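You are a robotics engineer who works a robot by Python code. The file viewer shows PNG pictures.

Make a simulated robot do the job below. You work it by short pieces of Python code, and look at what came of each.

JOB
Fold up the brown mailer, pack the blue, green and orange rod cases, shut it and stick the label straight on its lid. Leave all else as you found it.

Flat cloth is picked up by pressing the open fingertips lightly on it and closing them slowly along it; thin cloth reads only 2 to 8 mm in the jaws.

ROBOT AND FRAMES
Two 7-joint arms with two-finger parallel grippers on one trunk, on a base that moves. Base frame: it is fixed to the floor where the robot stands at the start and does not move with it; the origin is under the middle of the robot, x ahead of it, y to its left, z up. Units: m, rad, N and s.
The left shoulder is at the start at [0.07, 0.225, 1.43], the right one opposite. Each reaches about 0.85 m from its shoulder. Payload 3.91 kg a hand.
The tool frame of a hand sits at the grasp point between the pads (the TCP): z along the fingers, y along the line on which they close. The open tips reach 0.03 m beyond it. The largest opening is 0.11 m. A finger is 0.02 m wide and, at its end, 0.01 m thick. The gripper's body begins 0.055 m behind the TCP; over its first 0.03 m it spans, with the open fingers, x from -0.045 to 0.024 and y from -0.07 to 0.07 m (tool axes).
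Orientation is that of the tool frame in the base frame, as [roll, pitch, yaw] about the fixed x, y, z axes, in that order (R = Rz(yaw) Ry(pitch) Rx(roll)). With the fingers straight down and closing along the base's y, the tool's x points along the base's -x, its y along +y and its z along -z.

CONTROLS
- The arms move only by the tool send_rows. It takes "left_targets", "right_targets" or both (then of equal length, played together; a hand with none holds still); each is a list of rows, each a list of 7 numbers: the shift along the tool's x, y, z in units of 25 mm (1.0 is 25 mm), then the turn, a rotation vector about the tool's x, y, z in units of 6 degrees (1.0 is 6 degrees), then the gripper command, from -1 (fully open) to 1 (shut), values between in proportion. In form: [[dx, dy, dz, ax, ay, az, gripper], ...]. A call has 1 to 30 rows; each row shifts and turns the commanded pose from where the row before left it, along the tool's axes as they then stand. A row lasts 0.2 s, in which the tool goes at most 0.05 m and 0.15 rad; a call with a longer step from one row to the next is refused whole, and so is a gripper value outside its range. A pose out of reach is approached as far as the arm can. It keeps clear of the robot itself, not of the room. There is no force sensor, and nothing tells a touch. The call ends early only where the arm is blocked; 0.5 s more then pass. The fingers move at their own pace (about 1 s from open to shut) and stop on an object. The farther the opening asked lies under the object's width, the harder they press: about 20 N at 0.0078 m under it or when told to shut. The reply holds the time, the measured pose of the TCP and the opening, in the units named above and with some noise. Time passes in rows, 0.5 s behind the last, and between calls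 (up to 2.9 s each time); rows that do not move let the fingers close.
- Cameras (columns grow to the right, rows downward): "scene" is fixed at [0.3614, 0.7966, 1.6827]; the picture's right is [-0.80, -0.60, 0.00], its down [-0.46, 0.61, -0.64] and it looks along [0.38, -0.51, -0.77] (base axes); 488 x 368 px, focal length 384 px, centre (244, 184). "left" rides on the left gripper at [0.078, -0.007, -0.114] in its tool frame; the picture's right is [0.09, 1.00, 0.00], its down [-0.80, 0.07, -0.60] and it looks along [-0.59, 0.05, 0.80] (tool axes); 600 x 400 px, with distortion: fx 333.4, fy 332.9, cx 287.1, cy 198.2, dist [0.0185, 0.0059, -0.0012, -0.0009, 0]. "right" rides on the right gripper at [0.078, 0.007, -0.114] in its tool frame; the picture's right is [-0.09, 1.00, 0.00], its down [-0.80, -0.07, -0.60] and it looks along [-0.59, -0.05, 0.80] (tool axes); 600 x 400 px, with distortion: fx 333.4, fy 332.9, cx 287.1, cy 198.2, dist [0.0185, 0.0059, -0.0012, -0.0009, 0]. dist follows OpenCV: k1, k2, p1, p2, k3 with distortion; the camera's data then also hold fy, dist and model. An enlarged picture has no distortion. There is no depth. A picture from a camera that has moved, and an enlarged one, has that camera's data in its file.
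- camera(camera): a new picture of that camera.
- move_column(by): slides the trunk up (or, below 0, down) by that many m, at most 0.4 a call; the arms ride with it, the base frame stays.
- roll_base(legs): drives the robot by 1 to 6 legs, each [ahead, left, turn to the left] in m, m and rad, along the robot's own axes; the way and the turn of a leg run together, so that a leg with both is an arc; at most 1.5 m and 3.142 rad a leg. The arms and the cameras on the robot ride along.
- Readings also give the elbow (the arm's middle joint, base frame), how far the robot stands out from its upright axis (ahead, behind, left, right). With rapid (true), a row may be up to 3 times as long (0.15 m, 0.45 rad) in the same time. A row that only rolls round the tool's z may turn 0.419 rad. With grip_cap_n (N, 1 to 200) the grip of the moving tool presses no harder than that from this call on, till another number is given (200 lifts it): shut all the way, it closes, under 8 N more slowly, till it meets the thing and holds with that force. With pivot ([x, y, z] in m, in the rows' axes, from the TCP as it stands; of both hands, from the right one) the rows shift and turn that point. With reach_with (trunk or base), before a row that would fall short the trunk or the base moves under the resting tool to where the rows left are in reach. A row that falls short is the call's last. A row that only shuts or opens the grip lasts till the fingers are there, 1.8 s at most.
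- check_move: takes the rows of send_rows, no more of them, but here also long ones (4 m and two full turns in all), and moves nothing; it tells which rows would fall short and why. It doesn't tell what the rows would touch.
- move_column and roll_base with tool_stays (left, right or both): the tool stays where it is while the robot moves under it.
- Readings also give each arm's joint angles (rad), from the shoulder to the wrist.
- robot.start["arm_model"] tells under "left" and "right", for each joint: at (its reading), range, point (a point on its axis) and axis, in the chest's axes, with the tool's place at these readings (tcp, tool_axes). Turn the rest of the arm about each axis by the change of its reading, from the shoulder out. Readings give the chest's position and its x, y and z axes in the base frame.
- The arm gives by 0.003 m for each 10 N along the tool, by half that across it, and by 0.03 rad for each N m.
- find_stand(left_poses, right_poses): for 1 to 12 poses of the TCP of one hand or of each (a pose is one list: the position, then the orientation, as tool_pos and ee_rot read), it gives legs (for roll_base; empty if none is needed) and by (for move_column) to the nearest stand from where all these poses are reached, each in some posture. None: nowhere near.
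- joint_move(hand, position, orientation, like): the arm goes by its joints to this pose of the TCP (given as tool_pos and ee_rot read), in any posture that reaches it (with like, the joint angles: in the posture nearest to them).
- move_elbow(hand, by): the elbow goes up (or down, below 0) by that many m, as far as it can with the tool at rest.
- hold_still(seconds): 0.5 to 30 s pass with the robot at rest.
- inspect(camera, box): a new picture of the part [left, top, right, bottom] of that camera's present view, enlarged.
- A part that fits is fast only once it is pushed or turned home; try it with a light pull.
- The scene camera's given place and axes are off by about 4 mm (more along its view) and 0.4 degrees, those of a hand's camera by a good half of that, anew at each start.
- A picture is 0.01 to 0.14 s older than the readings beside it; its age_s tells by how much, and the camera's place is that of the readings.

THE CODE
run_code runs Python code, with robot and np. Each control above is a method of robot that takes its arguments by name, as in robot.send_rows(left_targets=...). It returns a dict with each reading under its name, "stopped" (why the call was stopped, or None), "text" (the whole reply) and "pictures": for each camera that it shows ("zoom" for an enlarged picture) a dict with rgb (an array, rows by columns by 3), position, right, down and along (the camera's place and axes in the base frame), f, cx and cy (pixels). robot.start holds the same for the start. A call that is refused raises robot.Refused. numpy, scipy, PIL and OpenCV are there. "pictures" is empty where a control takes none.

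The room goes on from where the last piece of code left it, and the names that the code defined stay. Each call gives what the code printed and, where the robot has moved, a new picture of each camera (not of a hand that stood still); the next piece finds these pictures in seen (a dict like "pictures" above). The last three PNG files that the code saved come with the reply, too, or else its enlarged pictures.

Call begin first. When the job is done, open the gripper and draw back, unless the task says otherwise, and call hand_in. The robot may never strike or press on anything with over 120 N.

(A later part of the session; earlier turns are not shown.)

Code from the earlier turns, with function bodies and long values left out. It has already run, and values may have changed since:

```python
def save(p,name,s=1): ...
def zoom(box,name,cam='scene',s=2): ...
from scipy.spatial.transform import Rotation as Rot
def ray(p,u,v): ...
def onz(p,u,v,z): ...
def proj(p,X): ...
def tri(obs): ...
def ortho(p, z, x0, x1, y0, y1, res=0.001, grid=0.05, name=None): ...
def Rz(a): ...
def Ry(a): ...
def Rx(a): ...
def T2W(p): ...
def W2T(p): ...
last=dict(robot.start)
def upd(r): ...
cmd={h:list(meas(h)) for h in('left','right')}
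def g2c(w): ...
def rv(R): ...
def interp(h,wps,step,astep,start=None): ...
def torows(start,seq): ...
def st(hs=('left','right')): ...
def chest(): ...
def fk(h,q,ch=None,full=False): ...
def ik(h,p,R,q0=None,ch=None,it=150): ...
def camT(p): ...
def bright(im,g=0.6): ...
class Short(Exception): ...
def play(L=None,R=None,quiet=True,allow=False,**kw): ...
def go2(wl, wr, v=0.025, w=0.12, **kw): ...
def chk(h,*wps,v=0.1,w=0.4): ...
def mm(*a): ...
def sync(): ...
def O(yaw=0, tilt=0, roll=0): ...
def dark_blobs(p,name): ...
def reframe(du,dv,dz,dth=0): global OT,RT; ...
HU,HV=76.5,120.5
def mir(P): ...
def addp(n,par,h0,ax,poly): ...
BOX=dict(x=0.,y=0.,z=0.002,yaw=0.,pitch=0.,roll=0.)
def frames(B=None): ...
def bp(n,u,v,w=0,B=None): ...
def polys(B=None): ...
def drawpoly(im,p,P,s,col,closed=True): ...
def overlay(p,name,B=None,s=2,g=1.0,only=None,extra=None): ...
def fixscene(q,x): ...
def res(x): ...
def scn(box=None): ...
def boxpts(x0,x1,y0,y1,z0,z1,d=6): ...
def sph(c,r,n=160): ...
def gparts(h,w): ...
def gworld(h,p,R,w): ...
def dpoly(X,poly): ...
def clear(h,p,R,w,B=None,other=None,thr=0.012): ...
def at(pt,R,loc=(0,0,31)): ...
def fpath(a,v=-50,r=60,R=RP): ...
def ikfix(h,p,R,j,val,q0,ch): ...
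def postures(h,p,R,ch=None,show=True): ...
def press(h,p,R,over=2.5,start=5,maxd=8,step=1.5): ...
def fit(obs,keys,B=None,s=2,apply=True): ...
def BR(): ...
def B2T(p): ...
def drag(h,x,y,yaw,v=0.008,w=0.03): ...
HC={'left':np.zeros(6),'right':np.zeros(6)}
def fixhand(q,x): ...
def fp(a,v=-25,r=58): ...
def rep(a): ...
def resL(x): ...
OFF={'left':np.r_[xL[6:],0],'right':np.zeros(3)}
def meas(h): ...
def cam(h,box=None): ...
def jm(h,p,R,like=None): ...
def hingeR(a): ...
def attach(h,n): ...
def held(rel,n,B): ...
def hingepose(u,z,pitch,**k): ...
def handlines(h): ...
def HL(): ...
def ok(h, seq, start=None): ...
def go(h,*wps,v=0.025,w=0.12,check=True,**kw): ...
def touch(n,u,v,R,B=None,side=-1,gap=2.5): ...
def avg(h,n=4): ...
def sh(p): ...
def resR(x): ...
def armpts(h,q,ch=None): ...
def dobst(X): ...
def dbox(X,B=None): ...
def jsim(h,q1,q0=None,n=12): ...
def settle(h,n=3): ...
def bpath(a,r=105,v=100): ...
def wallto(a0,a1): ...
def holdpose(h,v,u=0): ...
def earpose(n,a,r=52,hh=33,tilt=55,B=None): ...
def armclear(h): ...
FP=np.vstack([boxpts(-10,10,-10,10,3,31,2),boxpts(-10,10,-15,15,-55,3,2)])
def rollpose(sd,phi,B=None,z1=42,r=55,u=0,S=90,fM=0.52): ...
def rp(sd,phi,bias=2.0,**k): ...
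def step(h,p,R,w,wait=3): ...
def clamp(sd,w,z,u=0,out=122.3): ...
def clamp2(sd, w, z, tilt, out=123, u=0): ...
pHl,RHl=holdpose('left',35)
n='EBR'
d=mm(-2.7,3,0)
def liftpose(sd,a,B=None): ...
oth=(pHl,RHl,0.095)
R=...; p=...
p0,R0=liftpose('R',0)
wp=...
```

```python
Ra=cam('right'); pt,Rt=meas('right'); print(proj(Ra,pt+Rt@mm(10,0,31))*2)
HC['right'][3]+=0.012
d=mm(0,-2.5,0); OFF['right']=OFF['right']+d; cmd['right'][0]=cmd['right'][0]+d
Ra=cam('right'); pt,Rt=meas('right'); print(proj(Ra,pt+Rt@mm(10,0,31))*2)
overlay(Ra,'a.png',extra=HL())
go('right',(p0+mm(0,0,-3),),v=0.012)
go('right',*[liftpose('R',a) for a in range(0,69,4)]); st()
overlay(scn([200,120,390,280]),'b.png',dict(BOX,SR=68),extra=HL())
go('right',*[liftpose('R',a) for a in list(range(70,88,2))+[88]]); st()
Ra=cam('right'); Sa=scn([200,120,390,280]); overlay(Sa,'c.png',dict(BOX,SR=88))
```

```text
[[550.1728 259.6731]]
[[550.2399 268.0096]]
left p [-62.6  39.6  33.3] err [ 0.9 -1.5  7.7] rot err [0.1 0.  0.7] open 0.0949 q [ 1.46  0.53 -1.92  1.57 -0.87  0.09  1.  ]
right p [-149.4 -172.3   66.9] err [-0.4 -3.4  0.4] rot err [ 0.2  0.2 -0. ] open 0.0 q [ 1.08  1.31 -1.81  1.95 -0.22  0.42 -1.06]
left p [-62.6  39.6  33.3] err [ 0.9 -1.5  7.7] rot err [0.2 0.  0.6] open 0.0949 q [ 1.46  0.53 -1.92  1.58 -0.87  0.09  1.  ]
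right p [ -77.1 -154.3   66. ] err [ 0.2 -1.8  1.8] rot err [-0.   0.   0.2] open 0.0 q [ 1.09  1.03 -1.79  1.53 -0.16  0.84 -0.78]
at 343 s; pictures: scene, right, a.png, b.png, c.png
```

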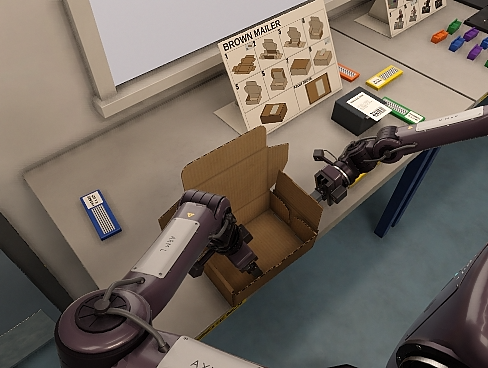

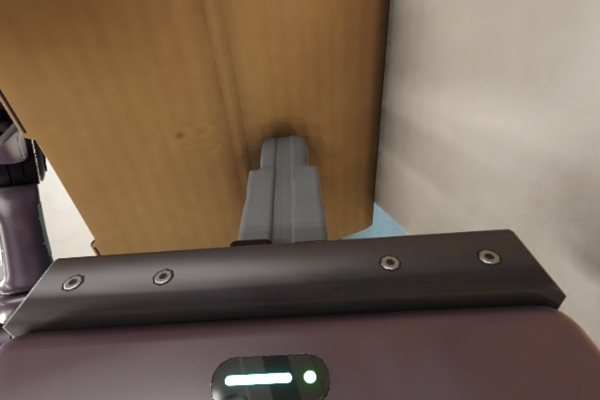

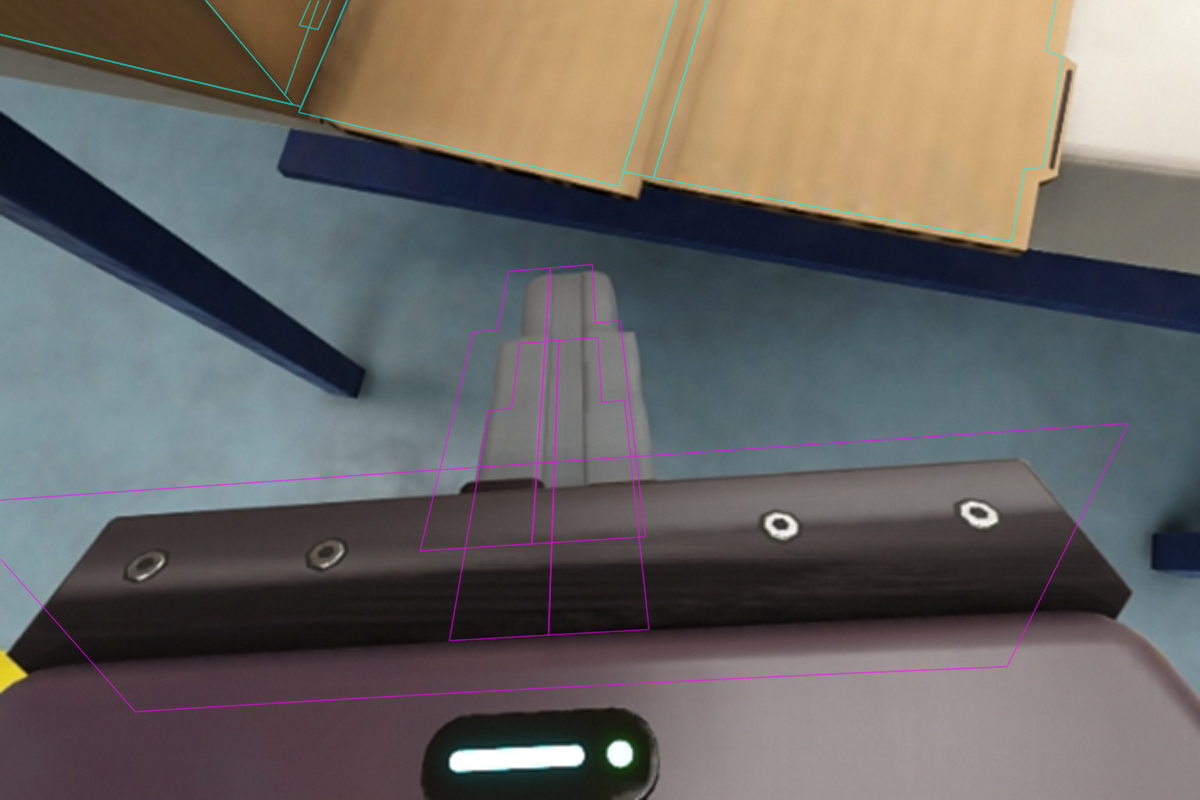

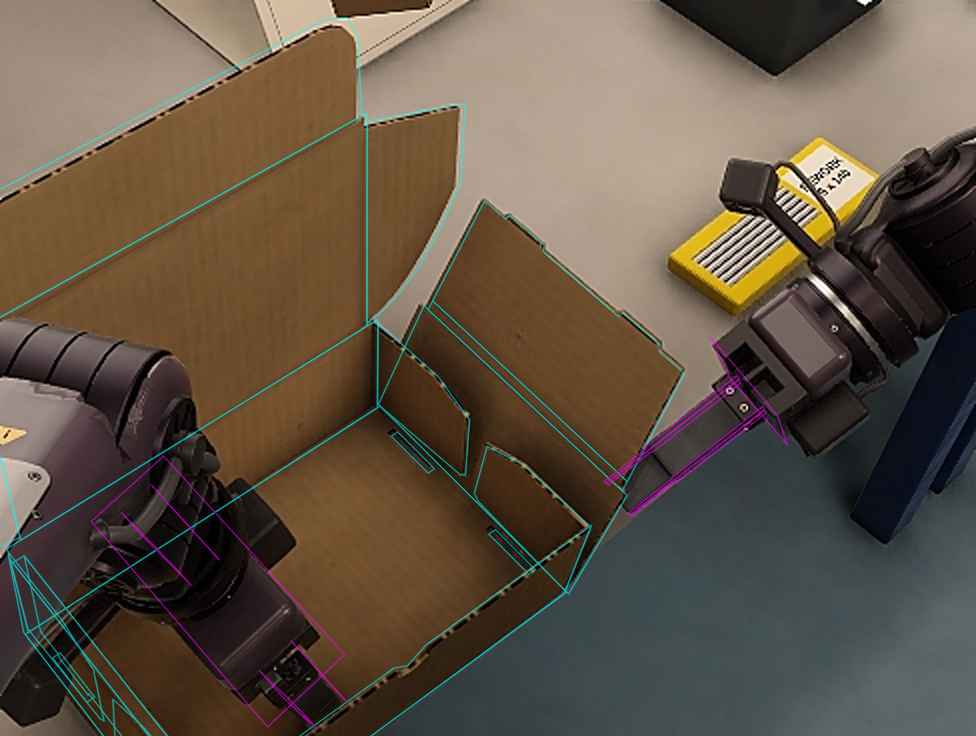

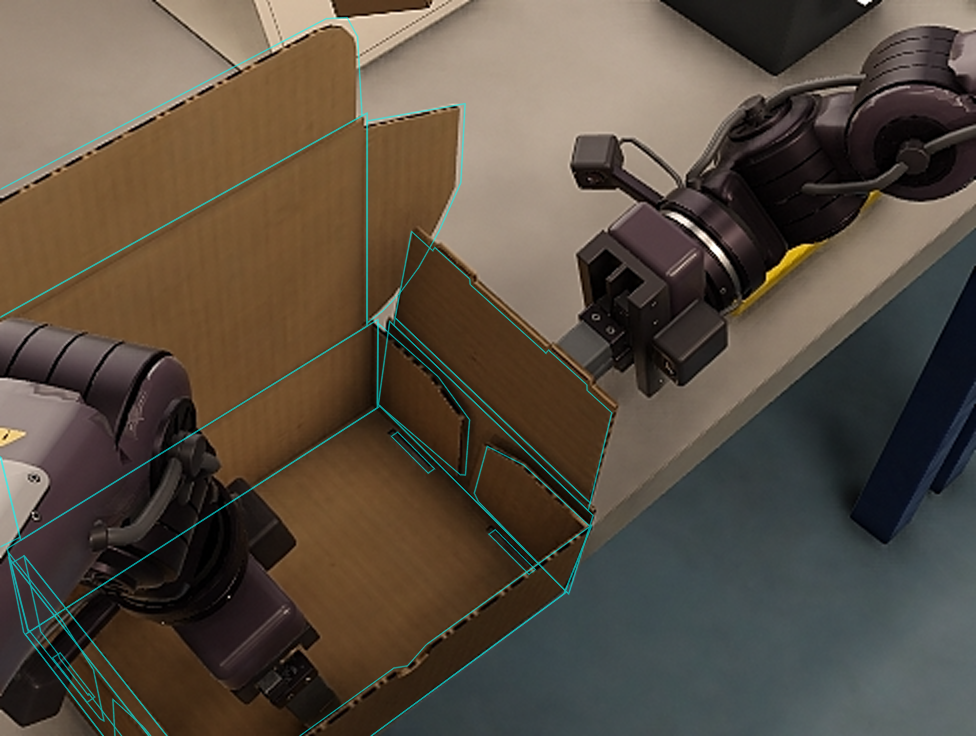

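```python
HC['right'][0]=-0.001
p,R,w=rp('R',10); y=R[:,1]*(1 if R[2,1]>0 else -1); low=p-y*w/2
X=np.vstack(list(gworld('right',low+y*0.032,R,0).values())); print(dobst(X)['yellow1'],X[:,2].min())
go('right',(low+y*0.032,R,0.0),v=0.01,w=0.08); go('right',(None,None,0.06)); step('right',p,R,w); st(['right'])
for ph in (25,40,55,70,80,90): step('right',*rp('R',ph),wait=2)
st(); overlay(scn([200,120,390,280]),'a.png',rollpose('R',90)[3]); overlay(cam('right'),'b.png',rollpose('R',90)[3])
```

```text
0.018842434047058057 0.01592335003896904
right p [ -74.7 -144.1   93.1] err [-0.  -2.5 -1.3] rot err [ 0.2 -0.1  0.2] open 0.0935 q [ 0.93  1.02 -1.65  1.52  0.01  0.96 -0.69]
left p [-61.5  40.6  33.8] err [ 2.  -0.4  8.2] rot err [ 0.3 -0.   0.4] open 0.0951 q [ 1.46  0.53 -1.92  1.58 -0.88  0.09  1.  ]
right p [ -77.8 -102.9   90.5] err [ 0.  -2.4  0.8] rot err [-0.   0.1 -0. ] open 0.0739 q [ 1.38  0.94 -1.76  1.95 -0.7  -0.11 -0.58]
at 354 s; pictures: scene, right, a.png, b.png
```

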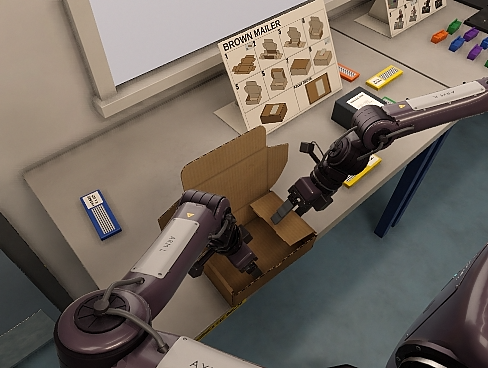

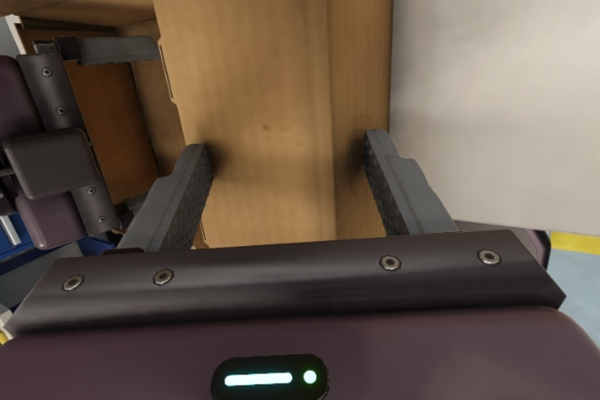

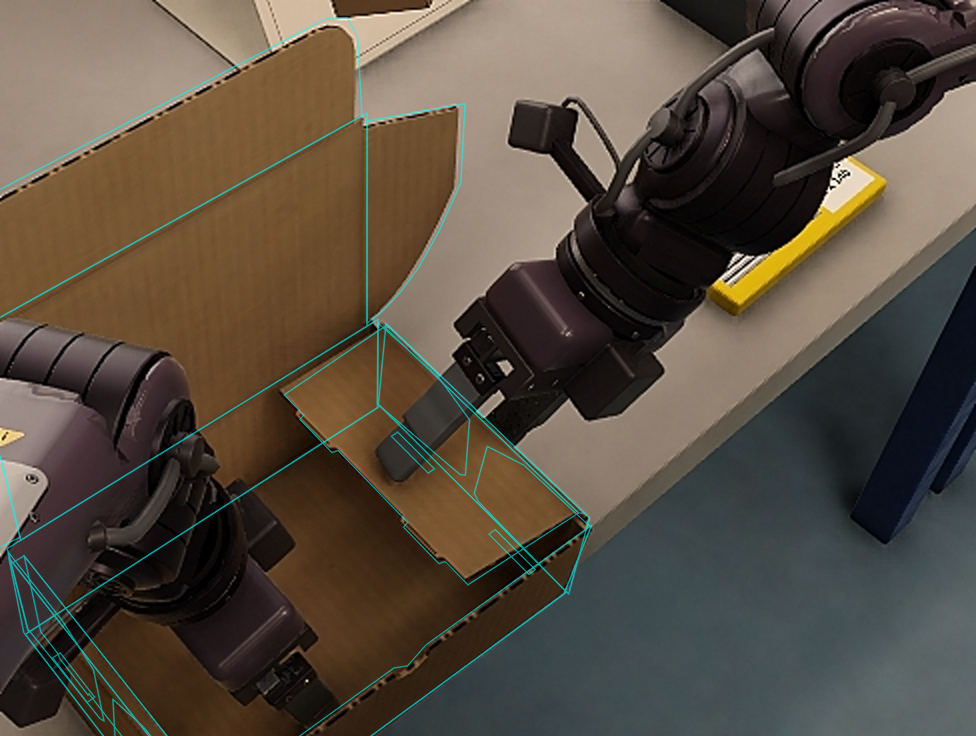

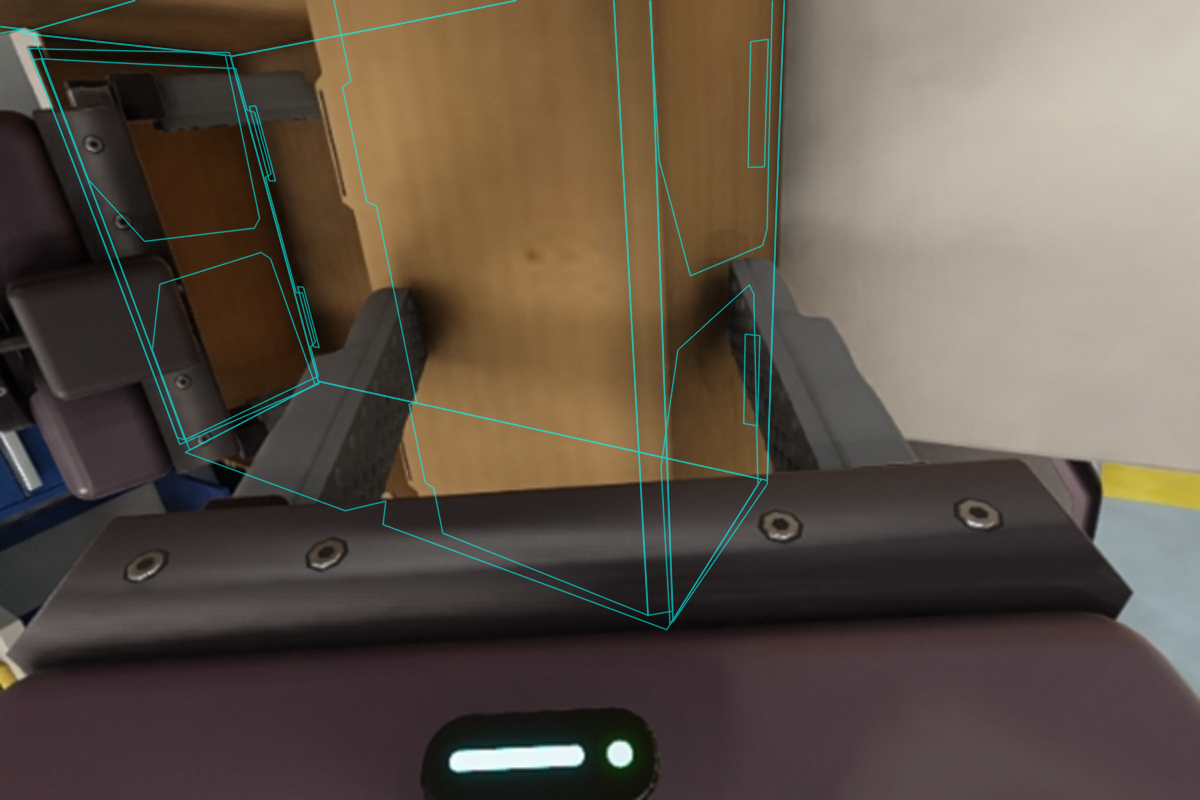

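```python
for ph in (100,110,120,130): step('right',*rp('R',ph))
st(['right']); overlay(cam('right'),'a.png',rollpose('R',130)[3])
for w,z in((44,33),(37,22),(31,13)): step('right',*clamp2('R',w,z,-2))
step('right',*clamp2('R',26,13,-3)); st(['right'])
overlay(cam('right'),'b.png',rollpose('R',163)[3])
p,R,_=clamp2('R',21,13,-1); step('right',p,R,0.018); st(['right'])
for tilt,w in((1.5,16),(3,13),(4.5,11)):
    p,R,_=clamp2('R',w,13,tilt); step('right',p,R,0.0); st(['right'])
    if last['right_opening']<0.012: break
save(cam('right'),'c.png',2)
```

```text
right p [-76.4 -90.9  76.9] err [ 0.8 -0.9  1.6] rot err [ 0.  0. -0.] open 0.0533 q [ 1.52  0.48 -1.83  1.78 -1.23 -0.3  -0.25]
right p [ -78.4 -101.8   42.1] err [-0.4  1.2 -0.5] rot err [1.1 0.2 0.4] open 0.0307 q [ 1.47  0.46 -1.88  1.72 -1.2  -0.35 -0.29]
right p [ -76.9 -104.9   44.9] err [1.3 1.7 1.8] rot err [1.2 0.1 0.1] open 0.025 q [ 1.47  0.5  -1.88  1.74 -1.17 -0.35 -0.31]
right p [ -77.2 -109.2   44.4] err [1.2 1.1 0.9] rot err [ 0.6 -0.   0.1] open 0.0204 q [ 1.46  0.55 -1.87  1.77 -1.13 -0.35 -0.33]
right p [ -78.  -112.5   43.7] err [0.6 0.2 0.1] rot err [0.3 0.  0.2] open 0.0155 q [ 1.46  0.57 -1.87  1.78 -1.1  -0.35 -0.35]
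right p [ -77.9 -114.6   45.4] err [ 0.7 -0.1  1.7] rot err [-0.   0.1  0.2] open 0.0135 q [ 1.45  0.6  -1.87  1.79 -1.08 -0.34 -0.37]
at 369 s; pictures: scene, right, a.png, b.png, c.png
```

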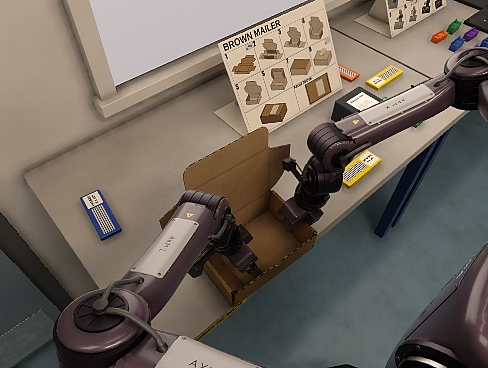

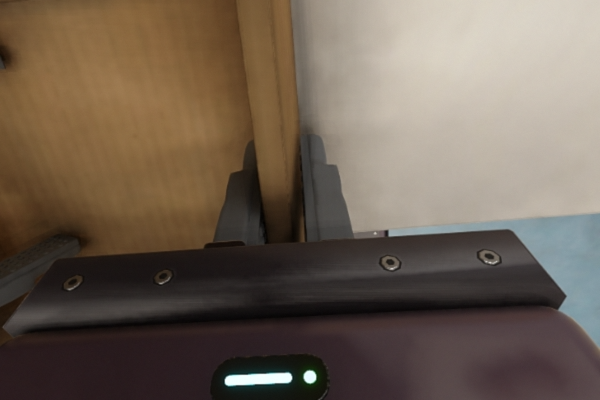

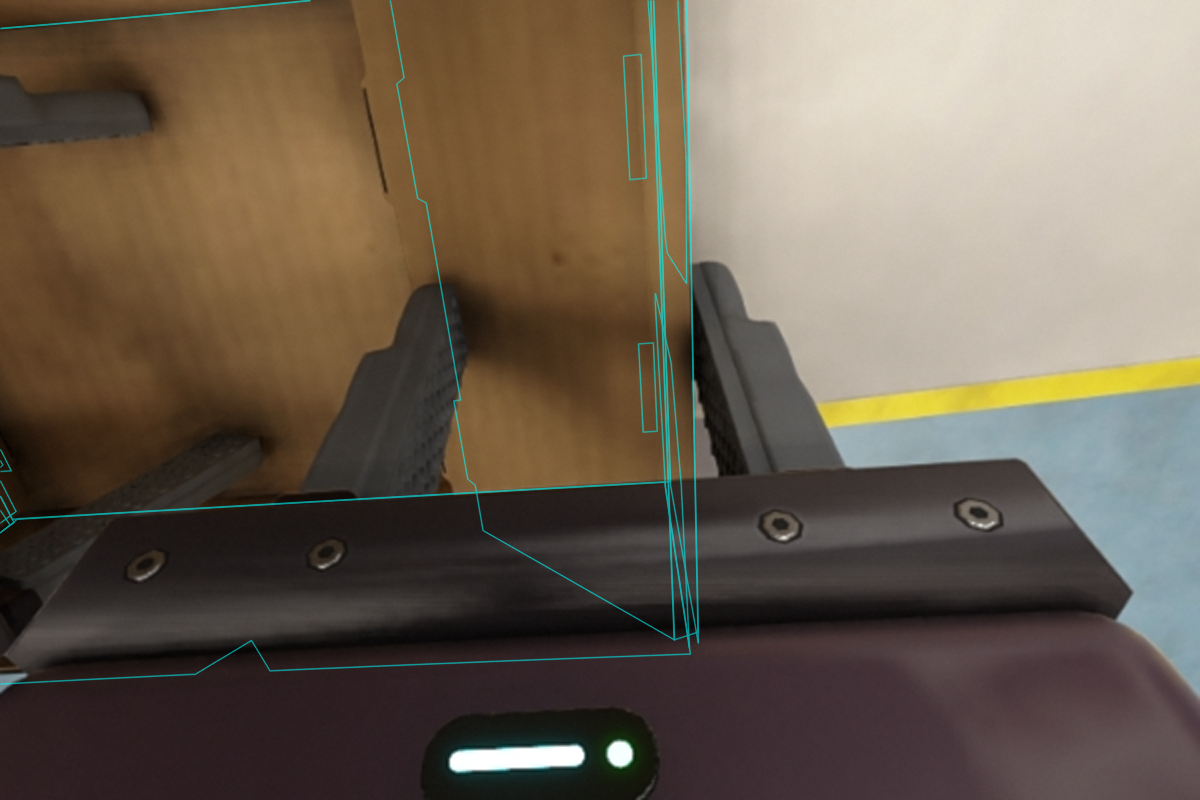

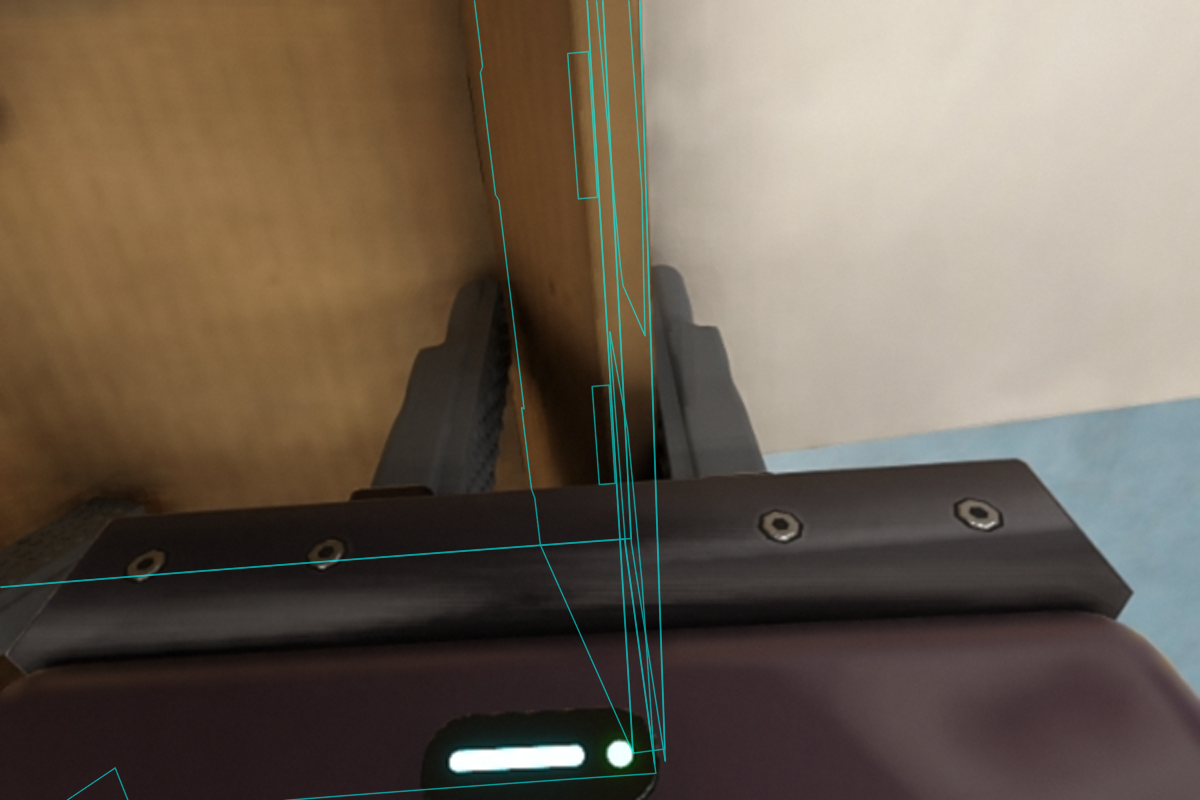

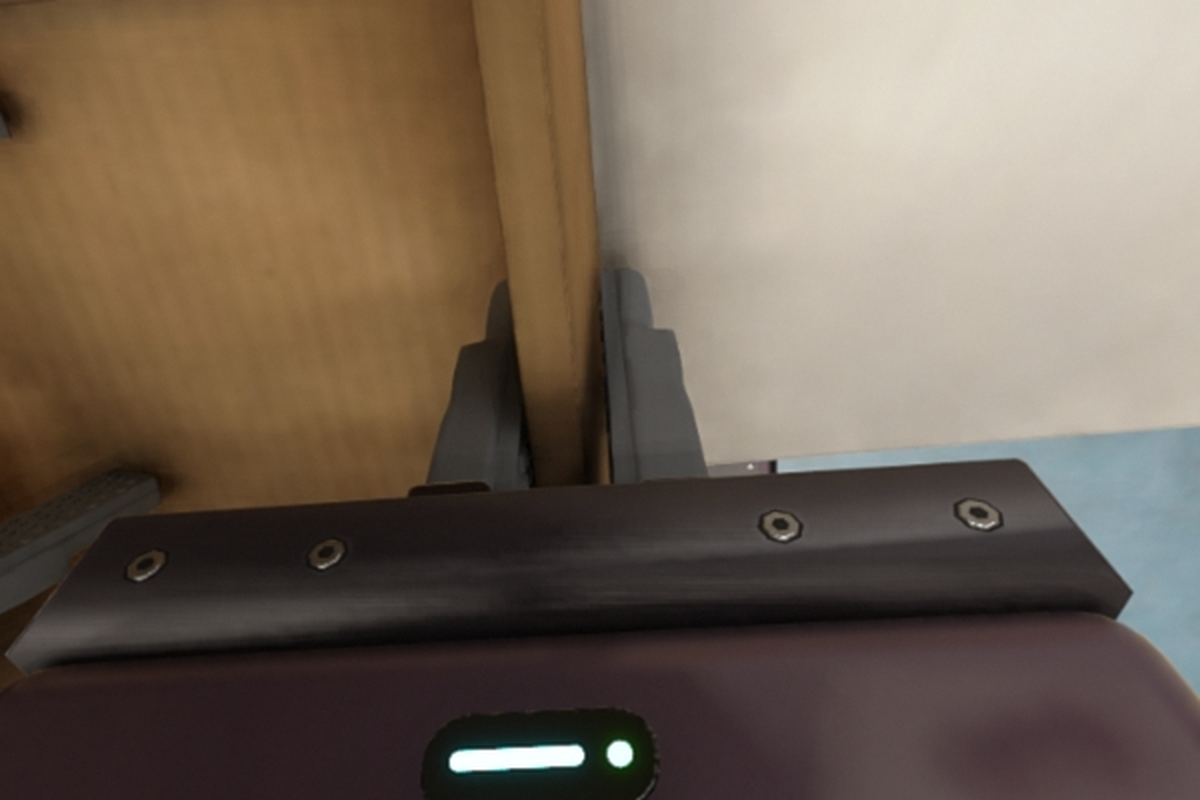

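```python
for tilt in (2,0.5):
    p,R,_=clamp2('R',10.5,13,tilt); step('right',p,R,0.0); st(['right'])
save(cam('right'),'c.png',2)
```

```text
right p [ -78.7 -113.4   44. ] err [-0.1 -0.1  0.5] rot err [ 0.2 -0.1  0.3] open 0.0133 q [ 1.46  0.56 -1.87  1.78 -1.13 -0.35 -0.34]
right p [ -78.6 -113.1   44.1] err [-0.1 -0.5  0.7] rot err [ 0.5 -0.1  0.2] open 0.0126 q [ 1.46  0.54 -1.87  1.77 -1.15 -0.36 -0.33]
at 371 s; pictures: scene, right, c.png
```

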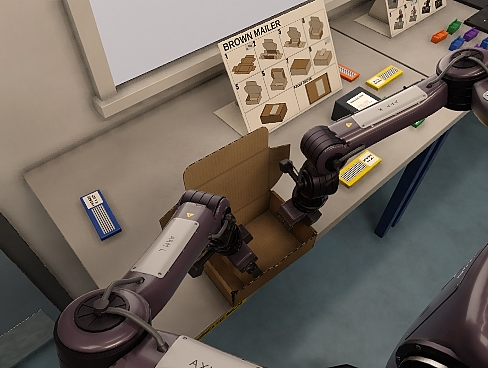

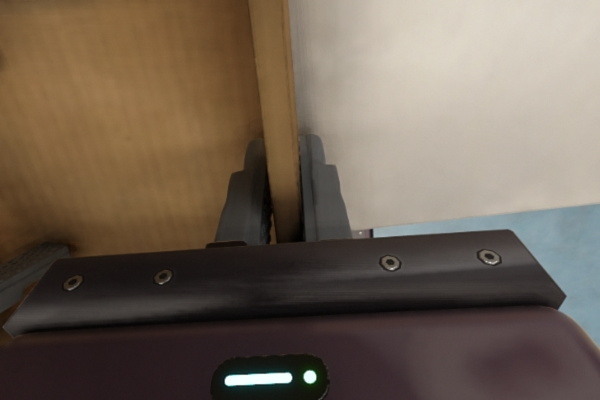

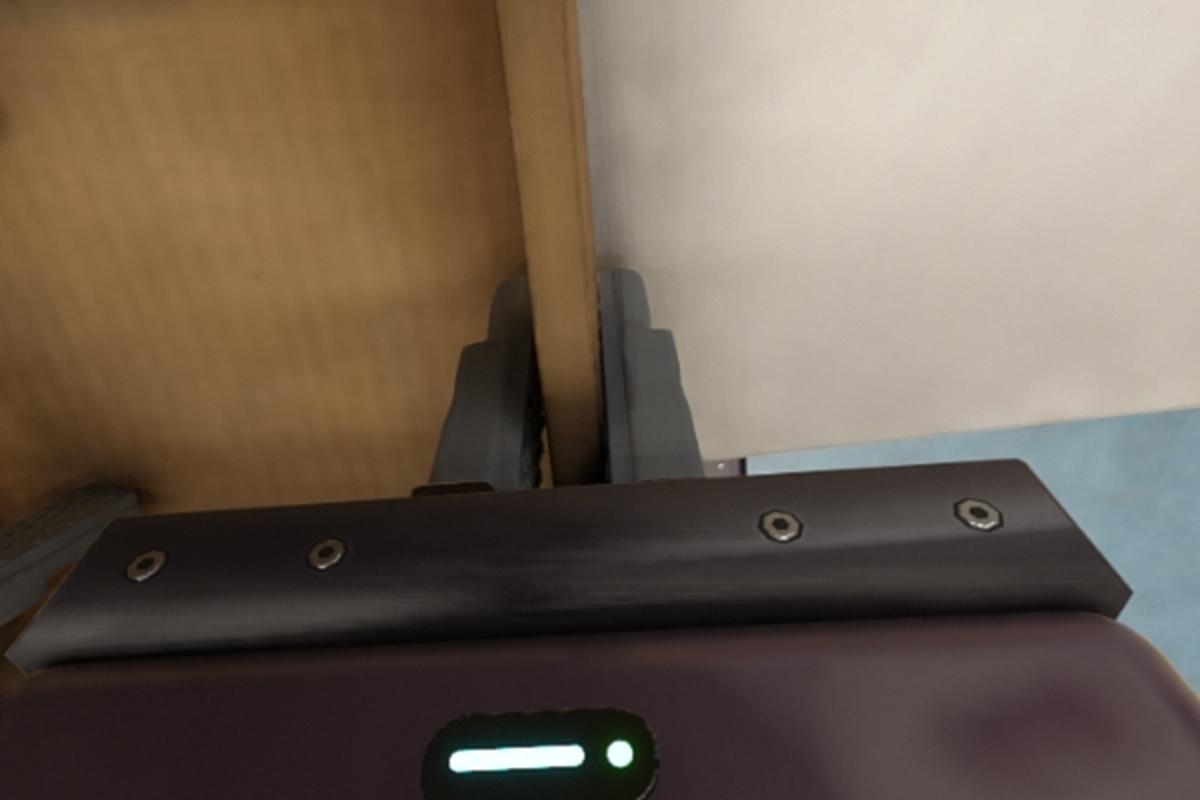

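```python
for tilt,out in ((0.5,125),(3,125.5),(1,125)):
    p,R,_=clamp2('R',10.5,13,tilt,out=out); step('right',p,R,0.0); st(['right'])
    if last['right_opening']<0.0105: break
st(); save(cam('right'),'c.png',2)
```

```text
right p [ -79.7 -115.1   43.8] err [-1.1 -0.5  0.4] rot err [-0.3  0.   0.3] open 0.0089 q [ 1.46  0.53 -1.88  1.76 -1.16 -0.35 -0.33]
left p [-62.7  41.1  33.4] err [0.8 0.  7.8] rot err [ 0.1 -0.   0.2] open 0.0951 q [ 1.45  0.53 -1.92  1.57 -0.87  0.09  0.99]
right p [ -79.7 -115.1   43.8] err [-1.1 -0.5  0.4] rot err [-0.3  0.   0.3] open 0.0089 q [ 1.46  0.53 -1.88  1.76 -1.16 -0.35 -0.33]
at 372 s; pictures: scene, right, c.png
```

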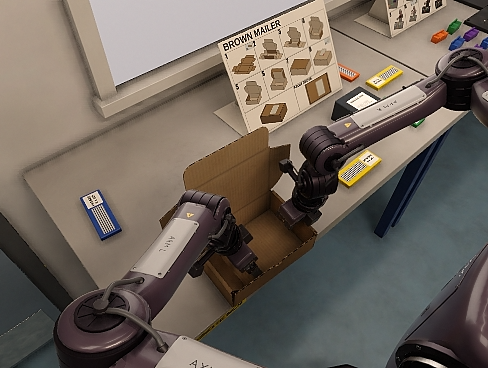

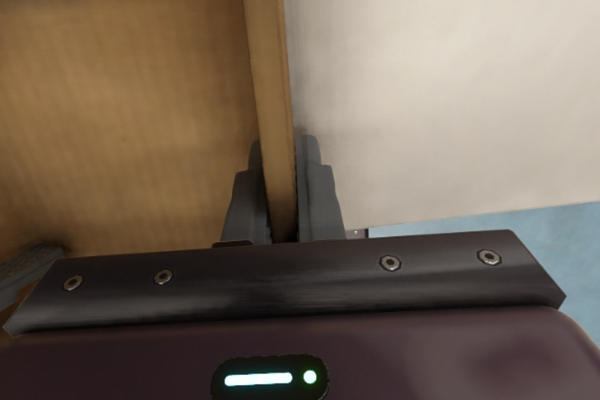

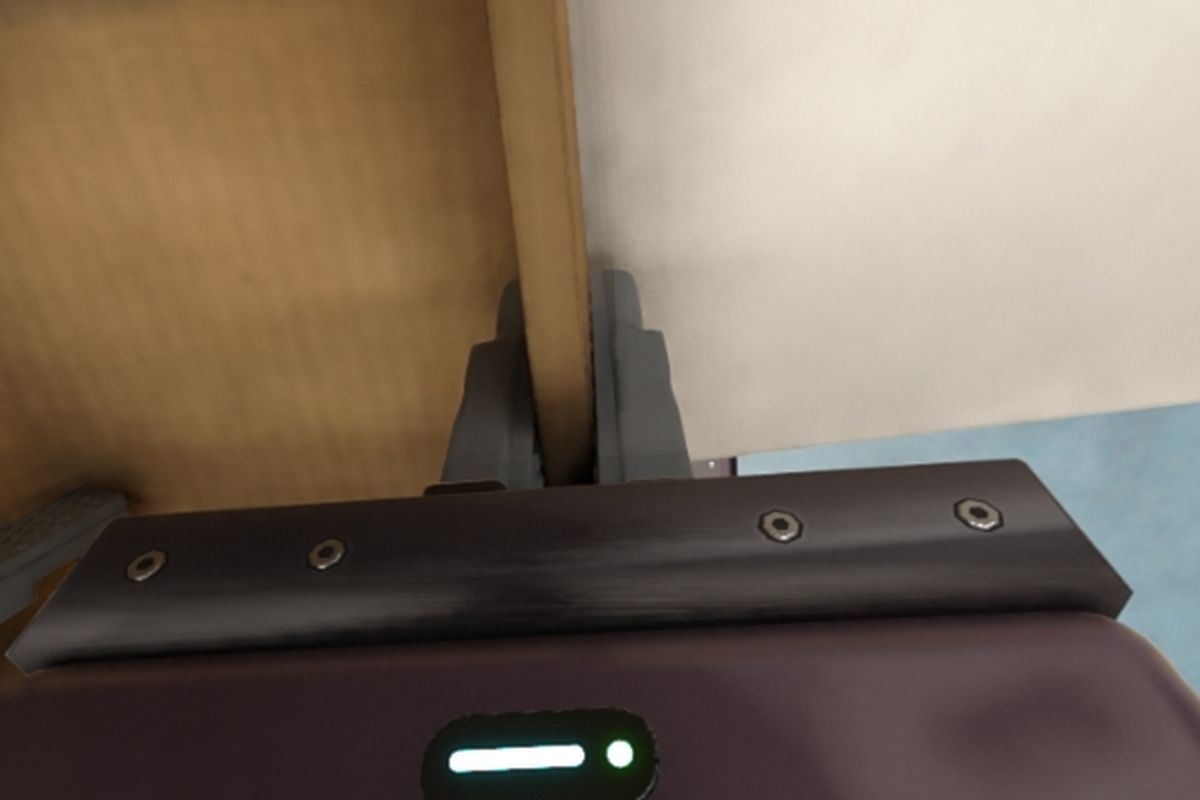

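```python
go('right',(None,None,0.035)); upd(robot.hold_still(seconds=1.0))
save(cam('right'),'a.png',2)
BOX.update(SR=90,MR=90,IR=90)
go('left',(pHl+mm(0,0,10),),(pHl+mm(-5,20,110),),(mm(-90,260,170),O(-90,35))); settle('left')
Sa=scn([170,120,360,330]); overlay(Sa,'b.png'); La=cam('left'); overlay(La,'c.png',g=0.6)
```

```text
left offset [-2.3  2.   0.6]
at 380 s; pictures: scene, right, left, a.png, b.png, c.png
```

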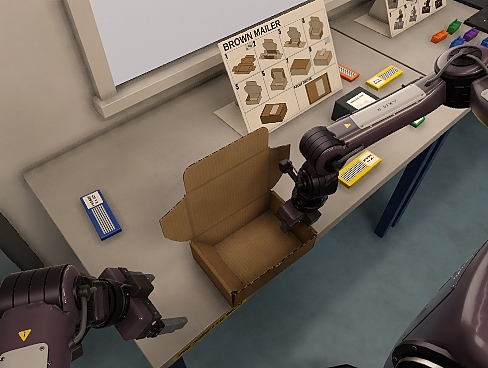

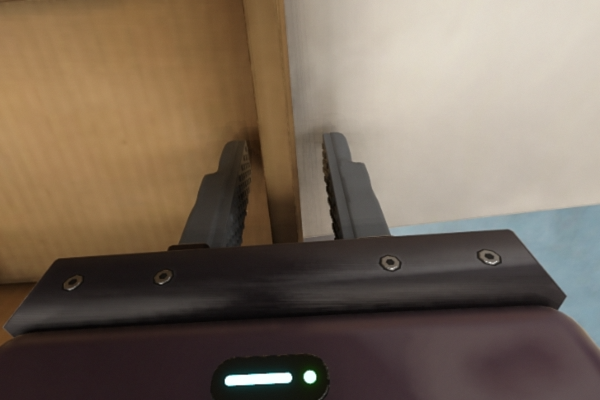

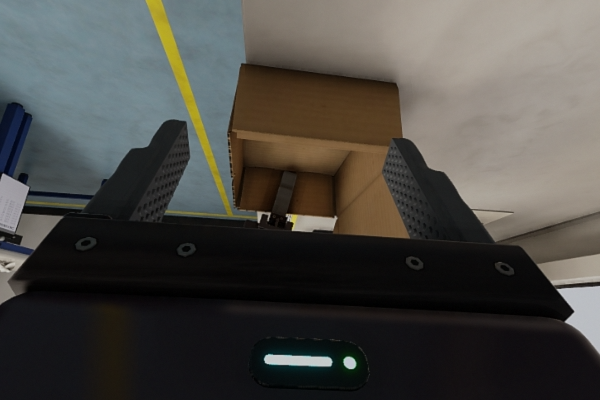

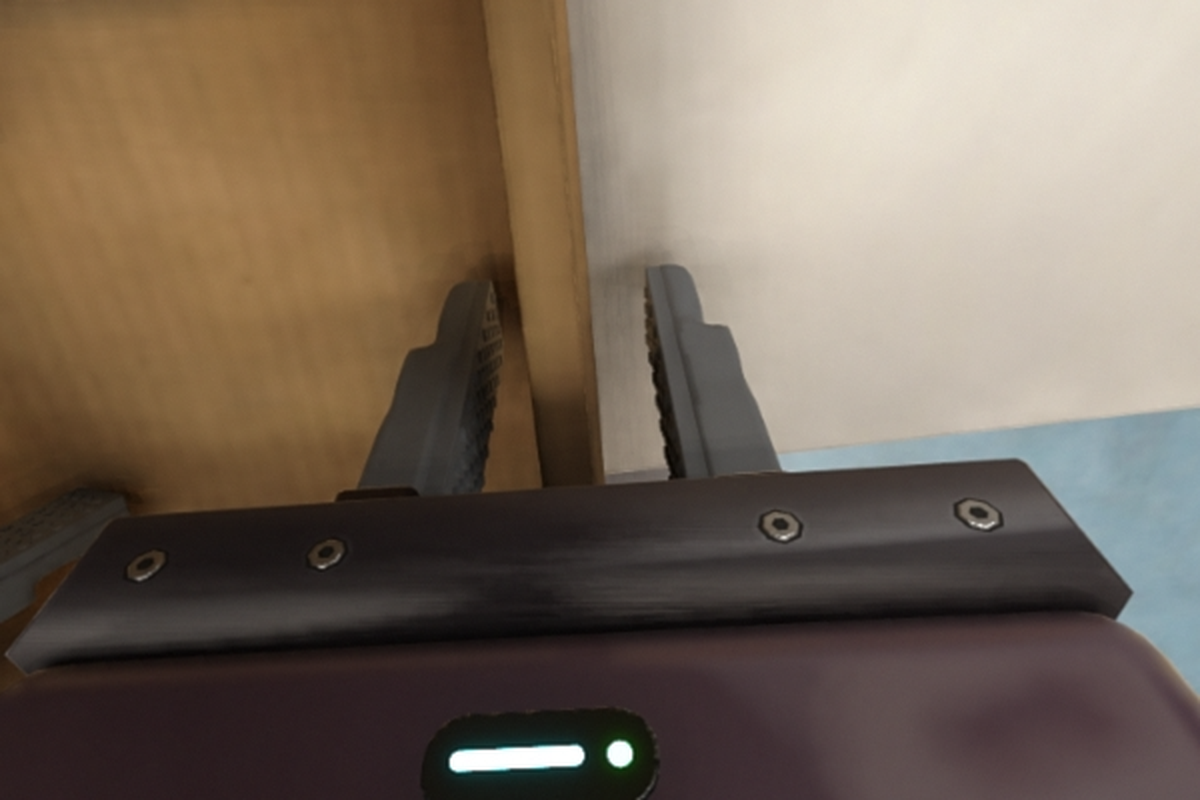

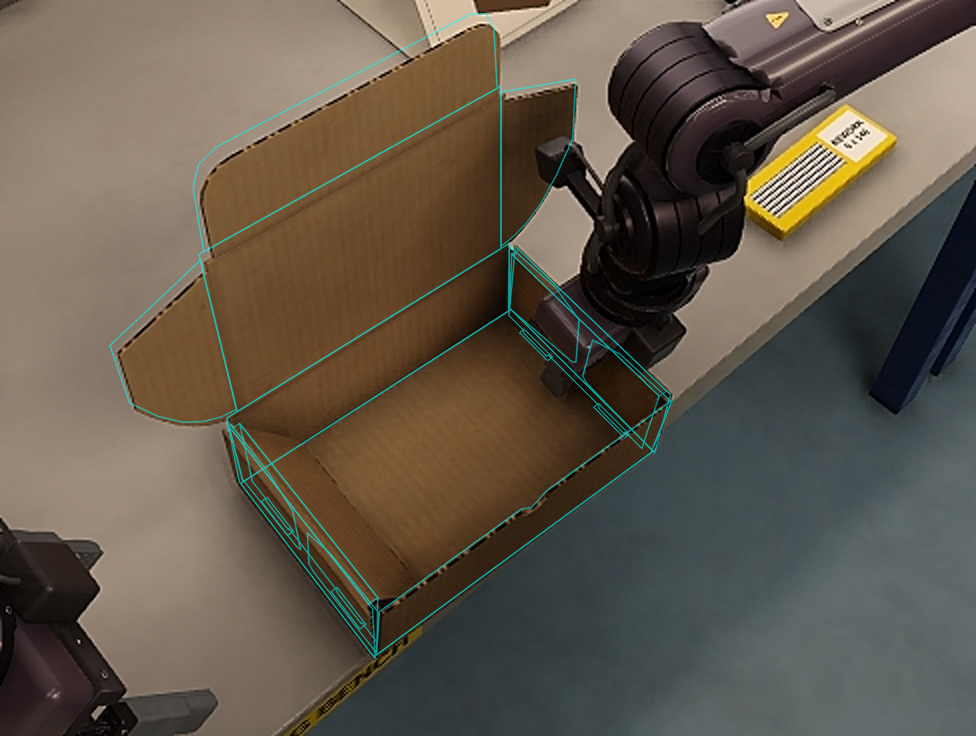

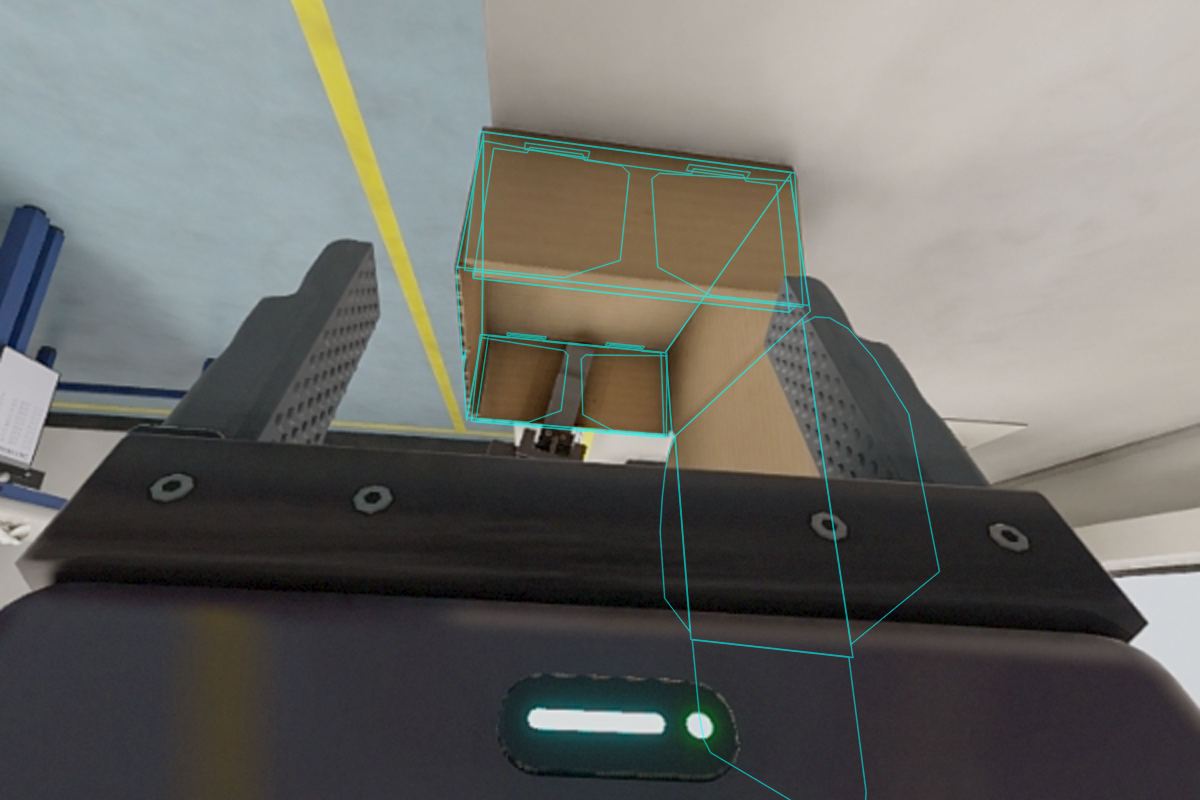

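```python
Sa=scn([185,230,265,310]); save(bright(Sa['rgb'],0.65),'a.png',2)
save(bright(cam('left',[225,150,355,230])['rgb'],0.55),'b.png',2)
save(bright(cam('left',[215,110,415,170])['rgb'],0.55),'c.png',2)
```

```text
at 380 s; pictures: a.png, b.png, c.png
```

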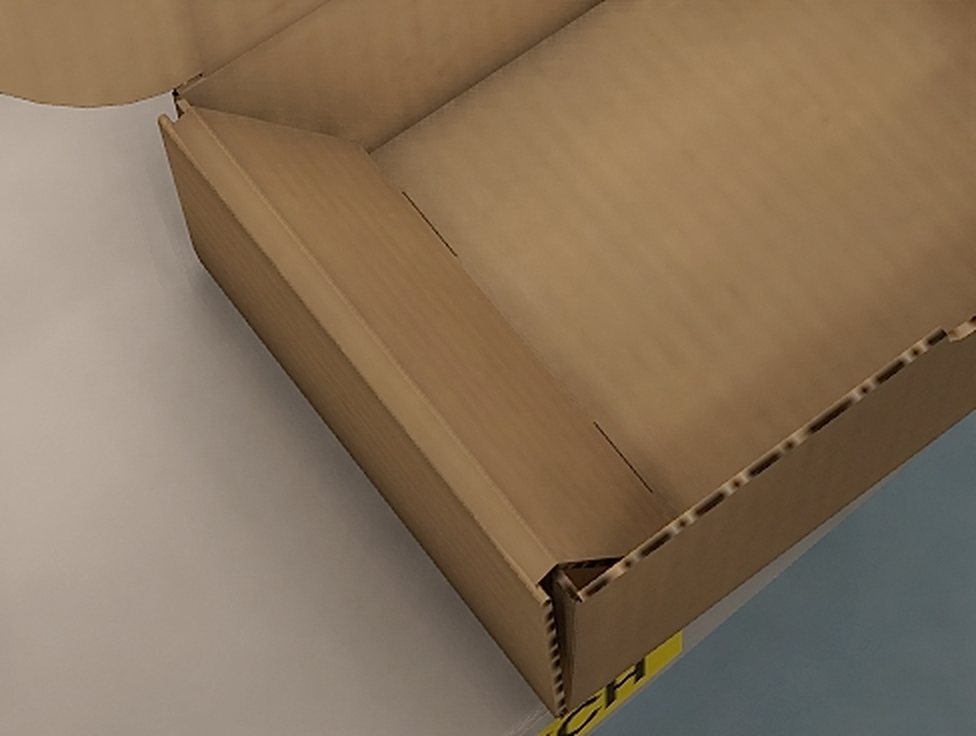

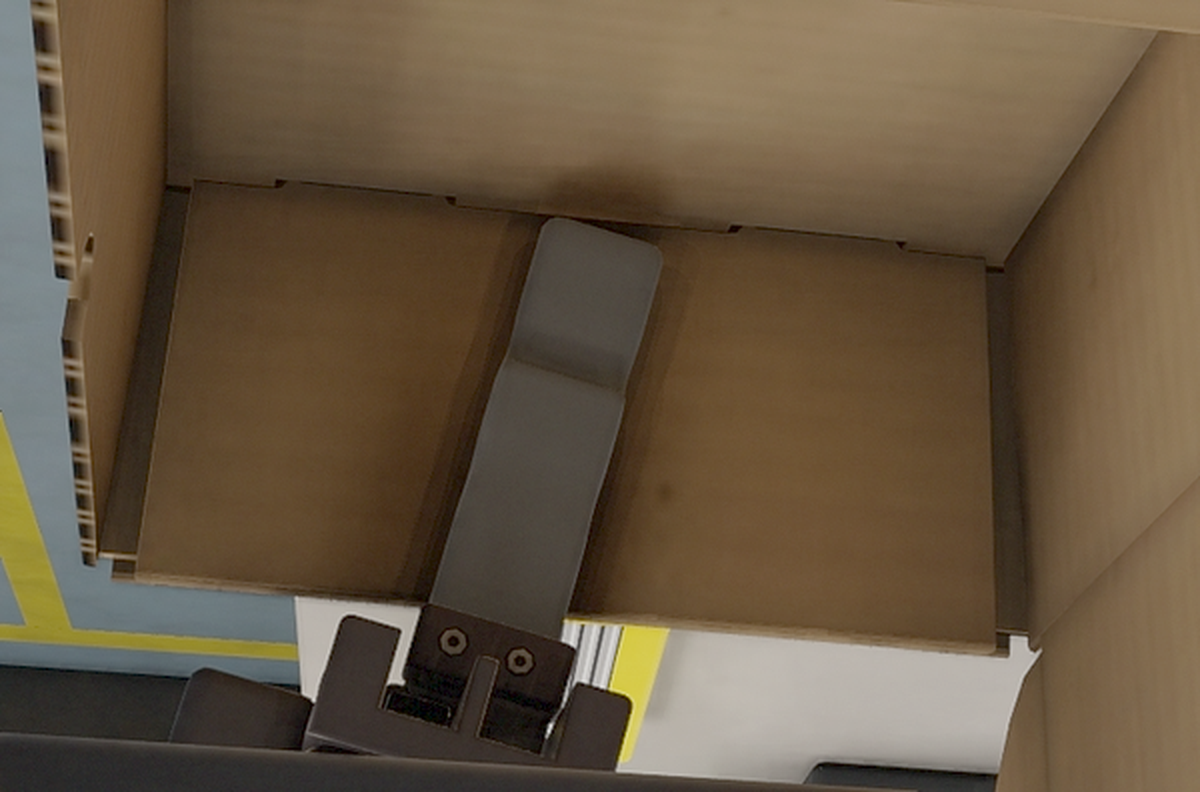

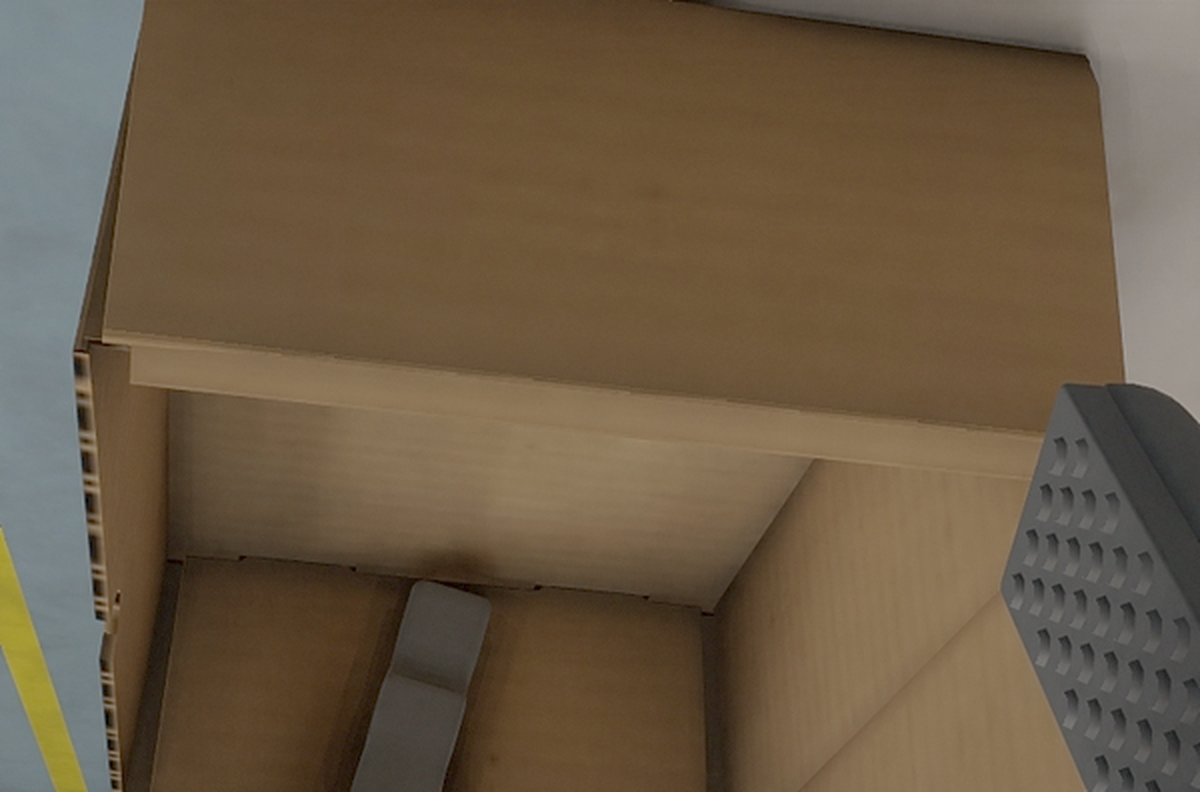

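```python
p,R,_=clamp2('R',10,13,0.3,out=124.5); step('right',p,R,0.0); st(['right'])
rel=attach('right','base'); B2=dict(BOX,x=-0.03,y=0.005,yaw=0)
go('right',held(rel,'base',dict(BOX,z=0.003)),held(rel,'base',dict(B2,z=0.003)),held(rel,'base',B2),v=0.008,w=0.02); BOX.update(B2)
go('right',(None,None,0.017))
BOX.update(ML=68,IL=75,SL=87,lid=2)
p,R,w=clamp2('L',66,88,0,out=128)
go('left',(mm(-60,180,180),O(-135,15)),(p+mm(0,0,15),R,w)); settle('left')
Sa=scn([150,110,360,330]); overlay(Sa,'b.png'); La=cam('left'); overlay(La,'c.png',g=0.6)
```

```text
right p [ -79.  -114.2   44.2] err [-0.4 -0.   0.9] rot err [-0.2  0.   0.4] open 0.0092 q [ 1.5   0.53 -1.91  1.78 -1.14 -0.34 -0.31]
left offset [ 1.6 -2.1  0.5]
at 390 s; pictures: scene, right, left, b.png, c.png
```

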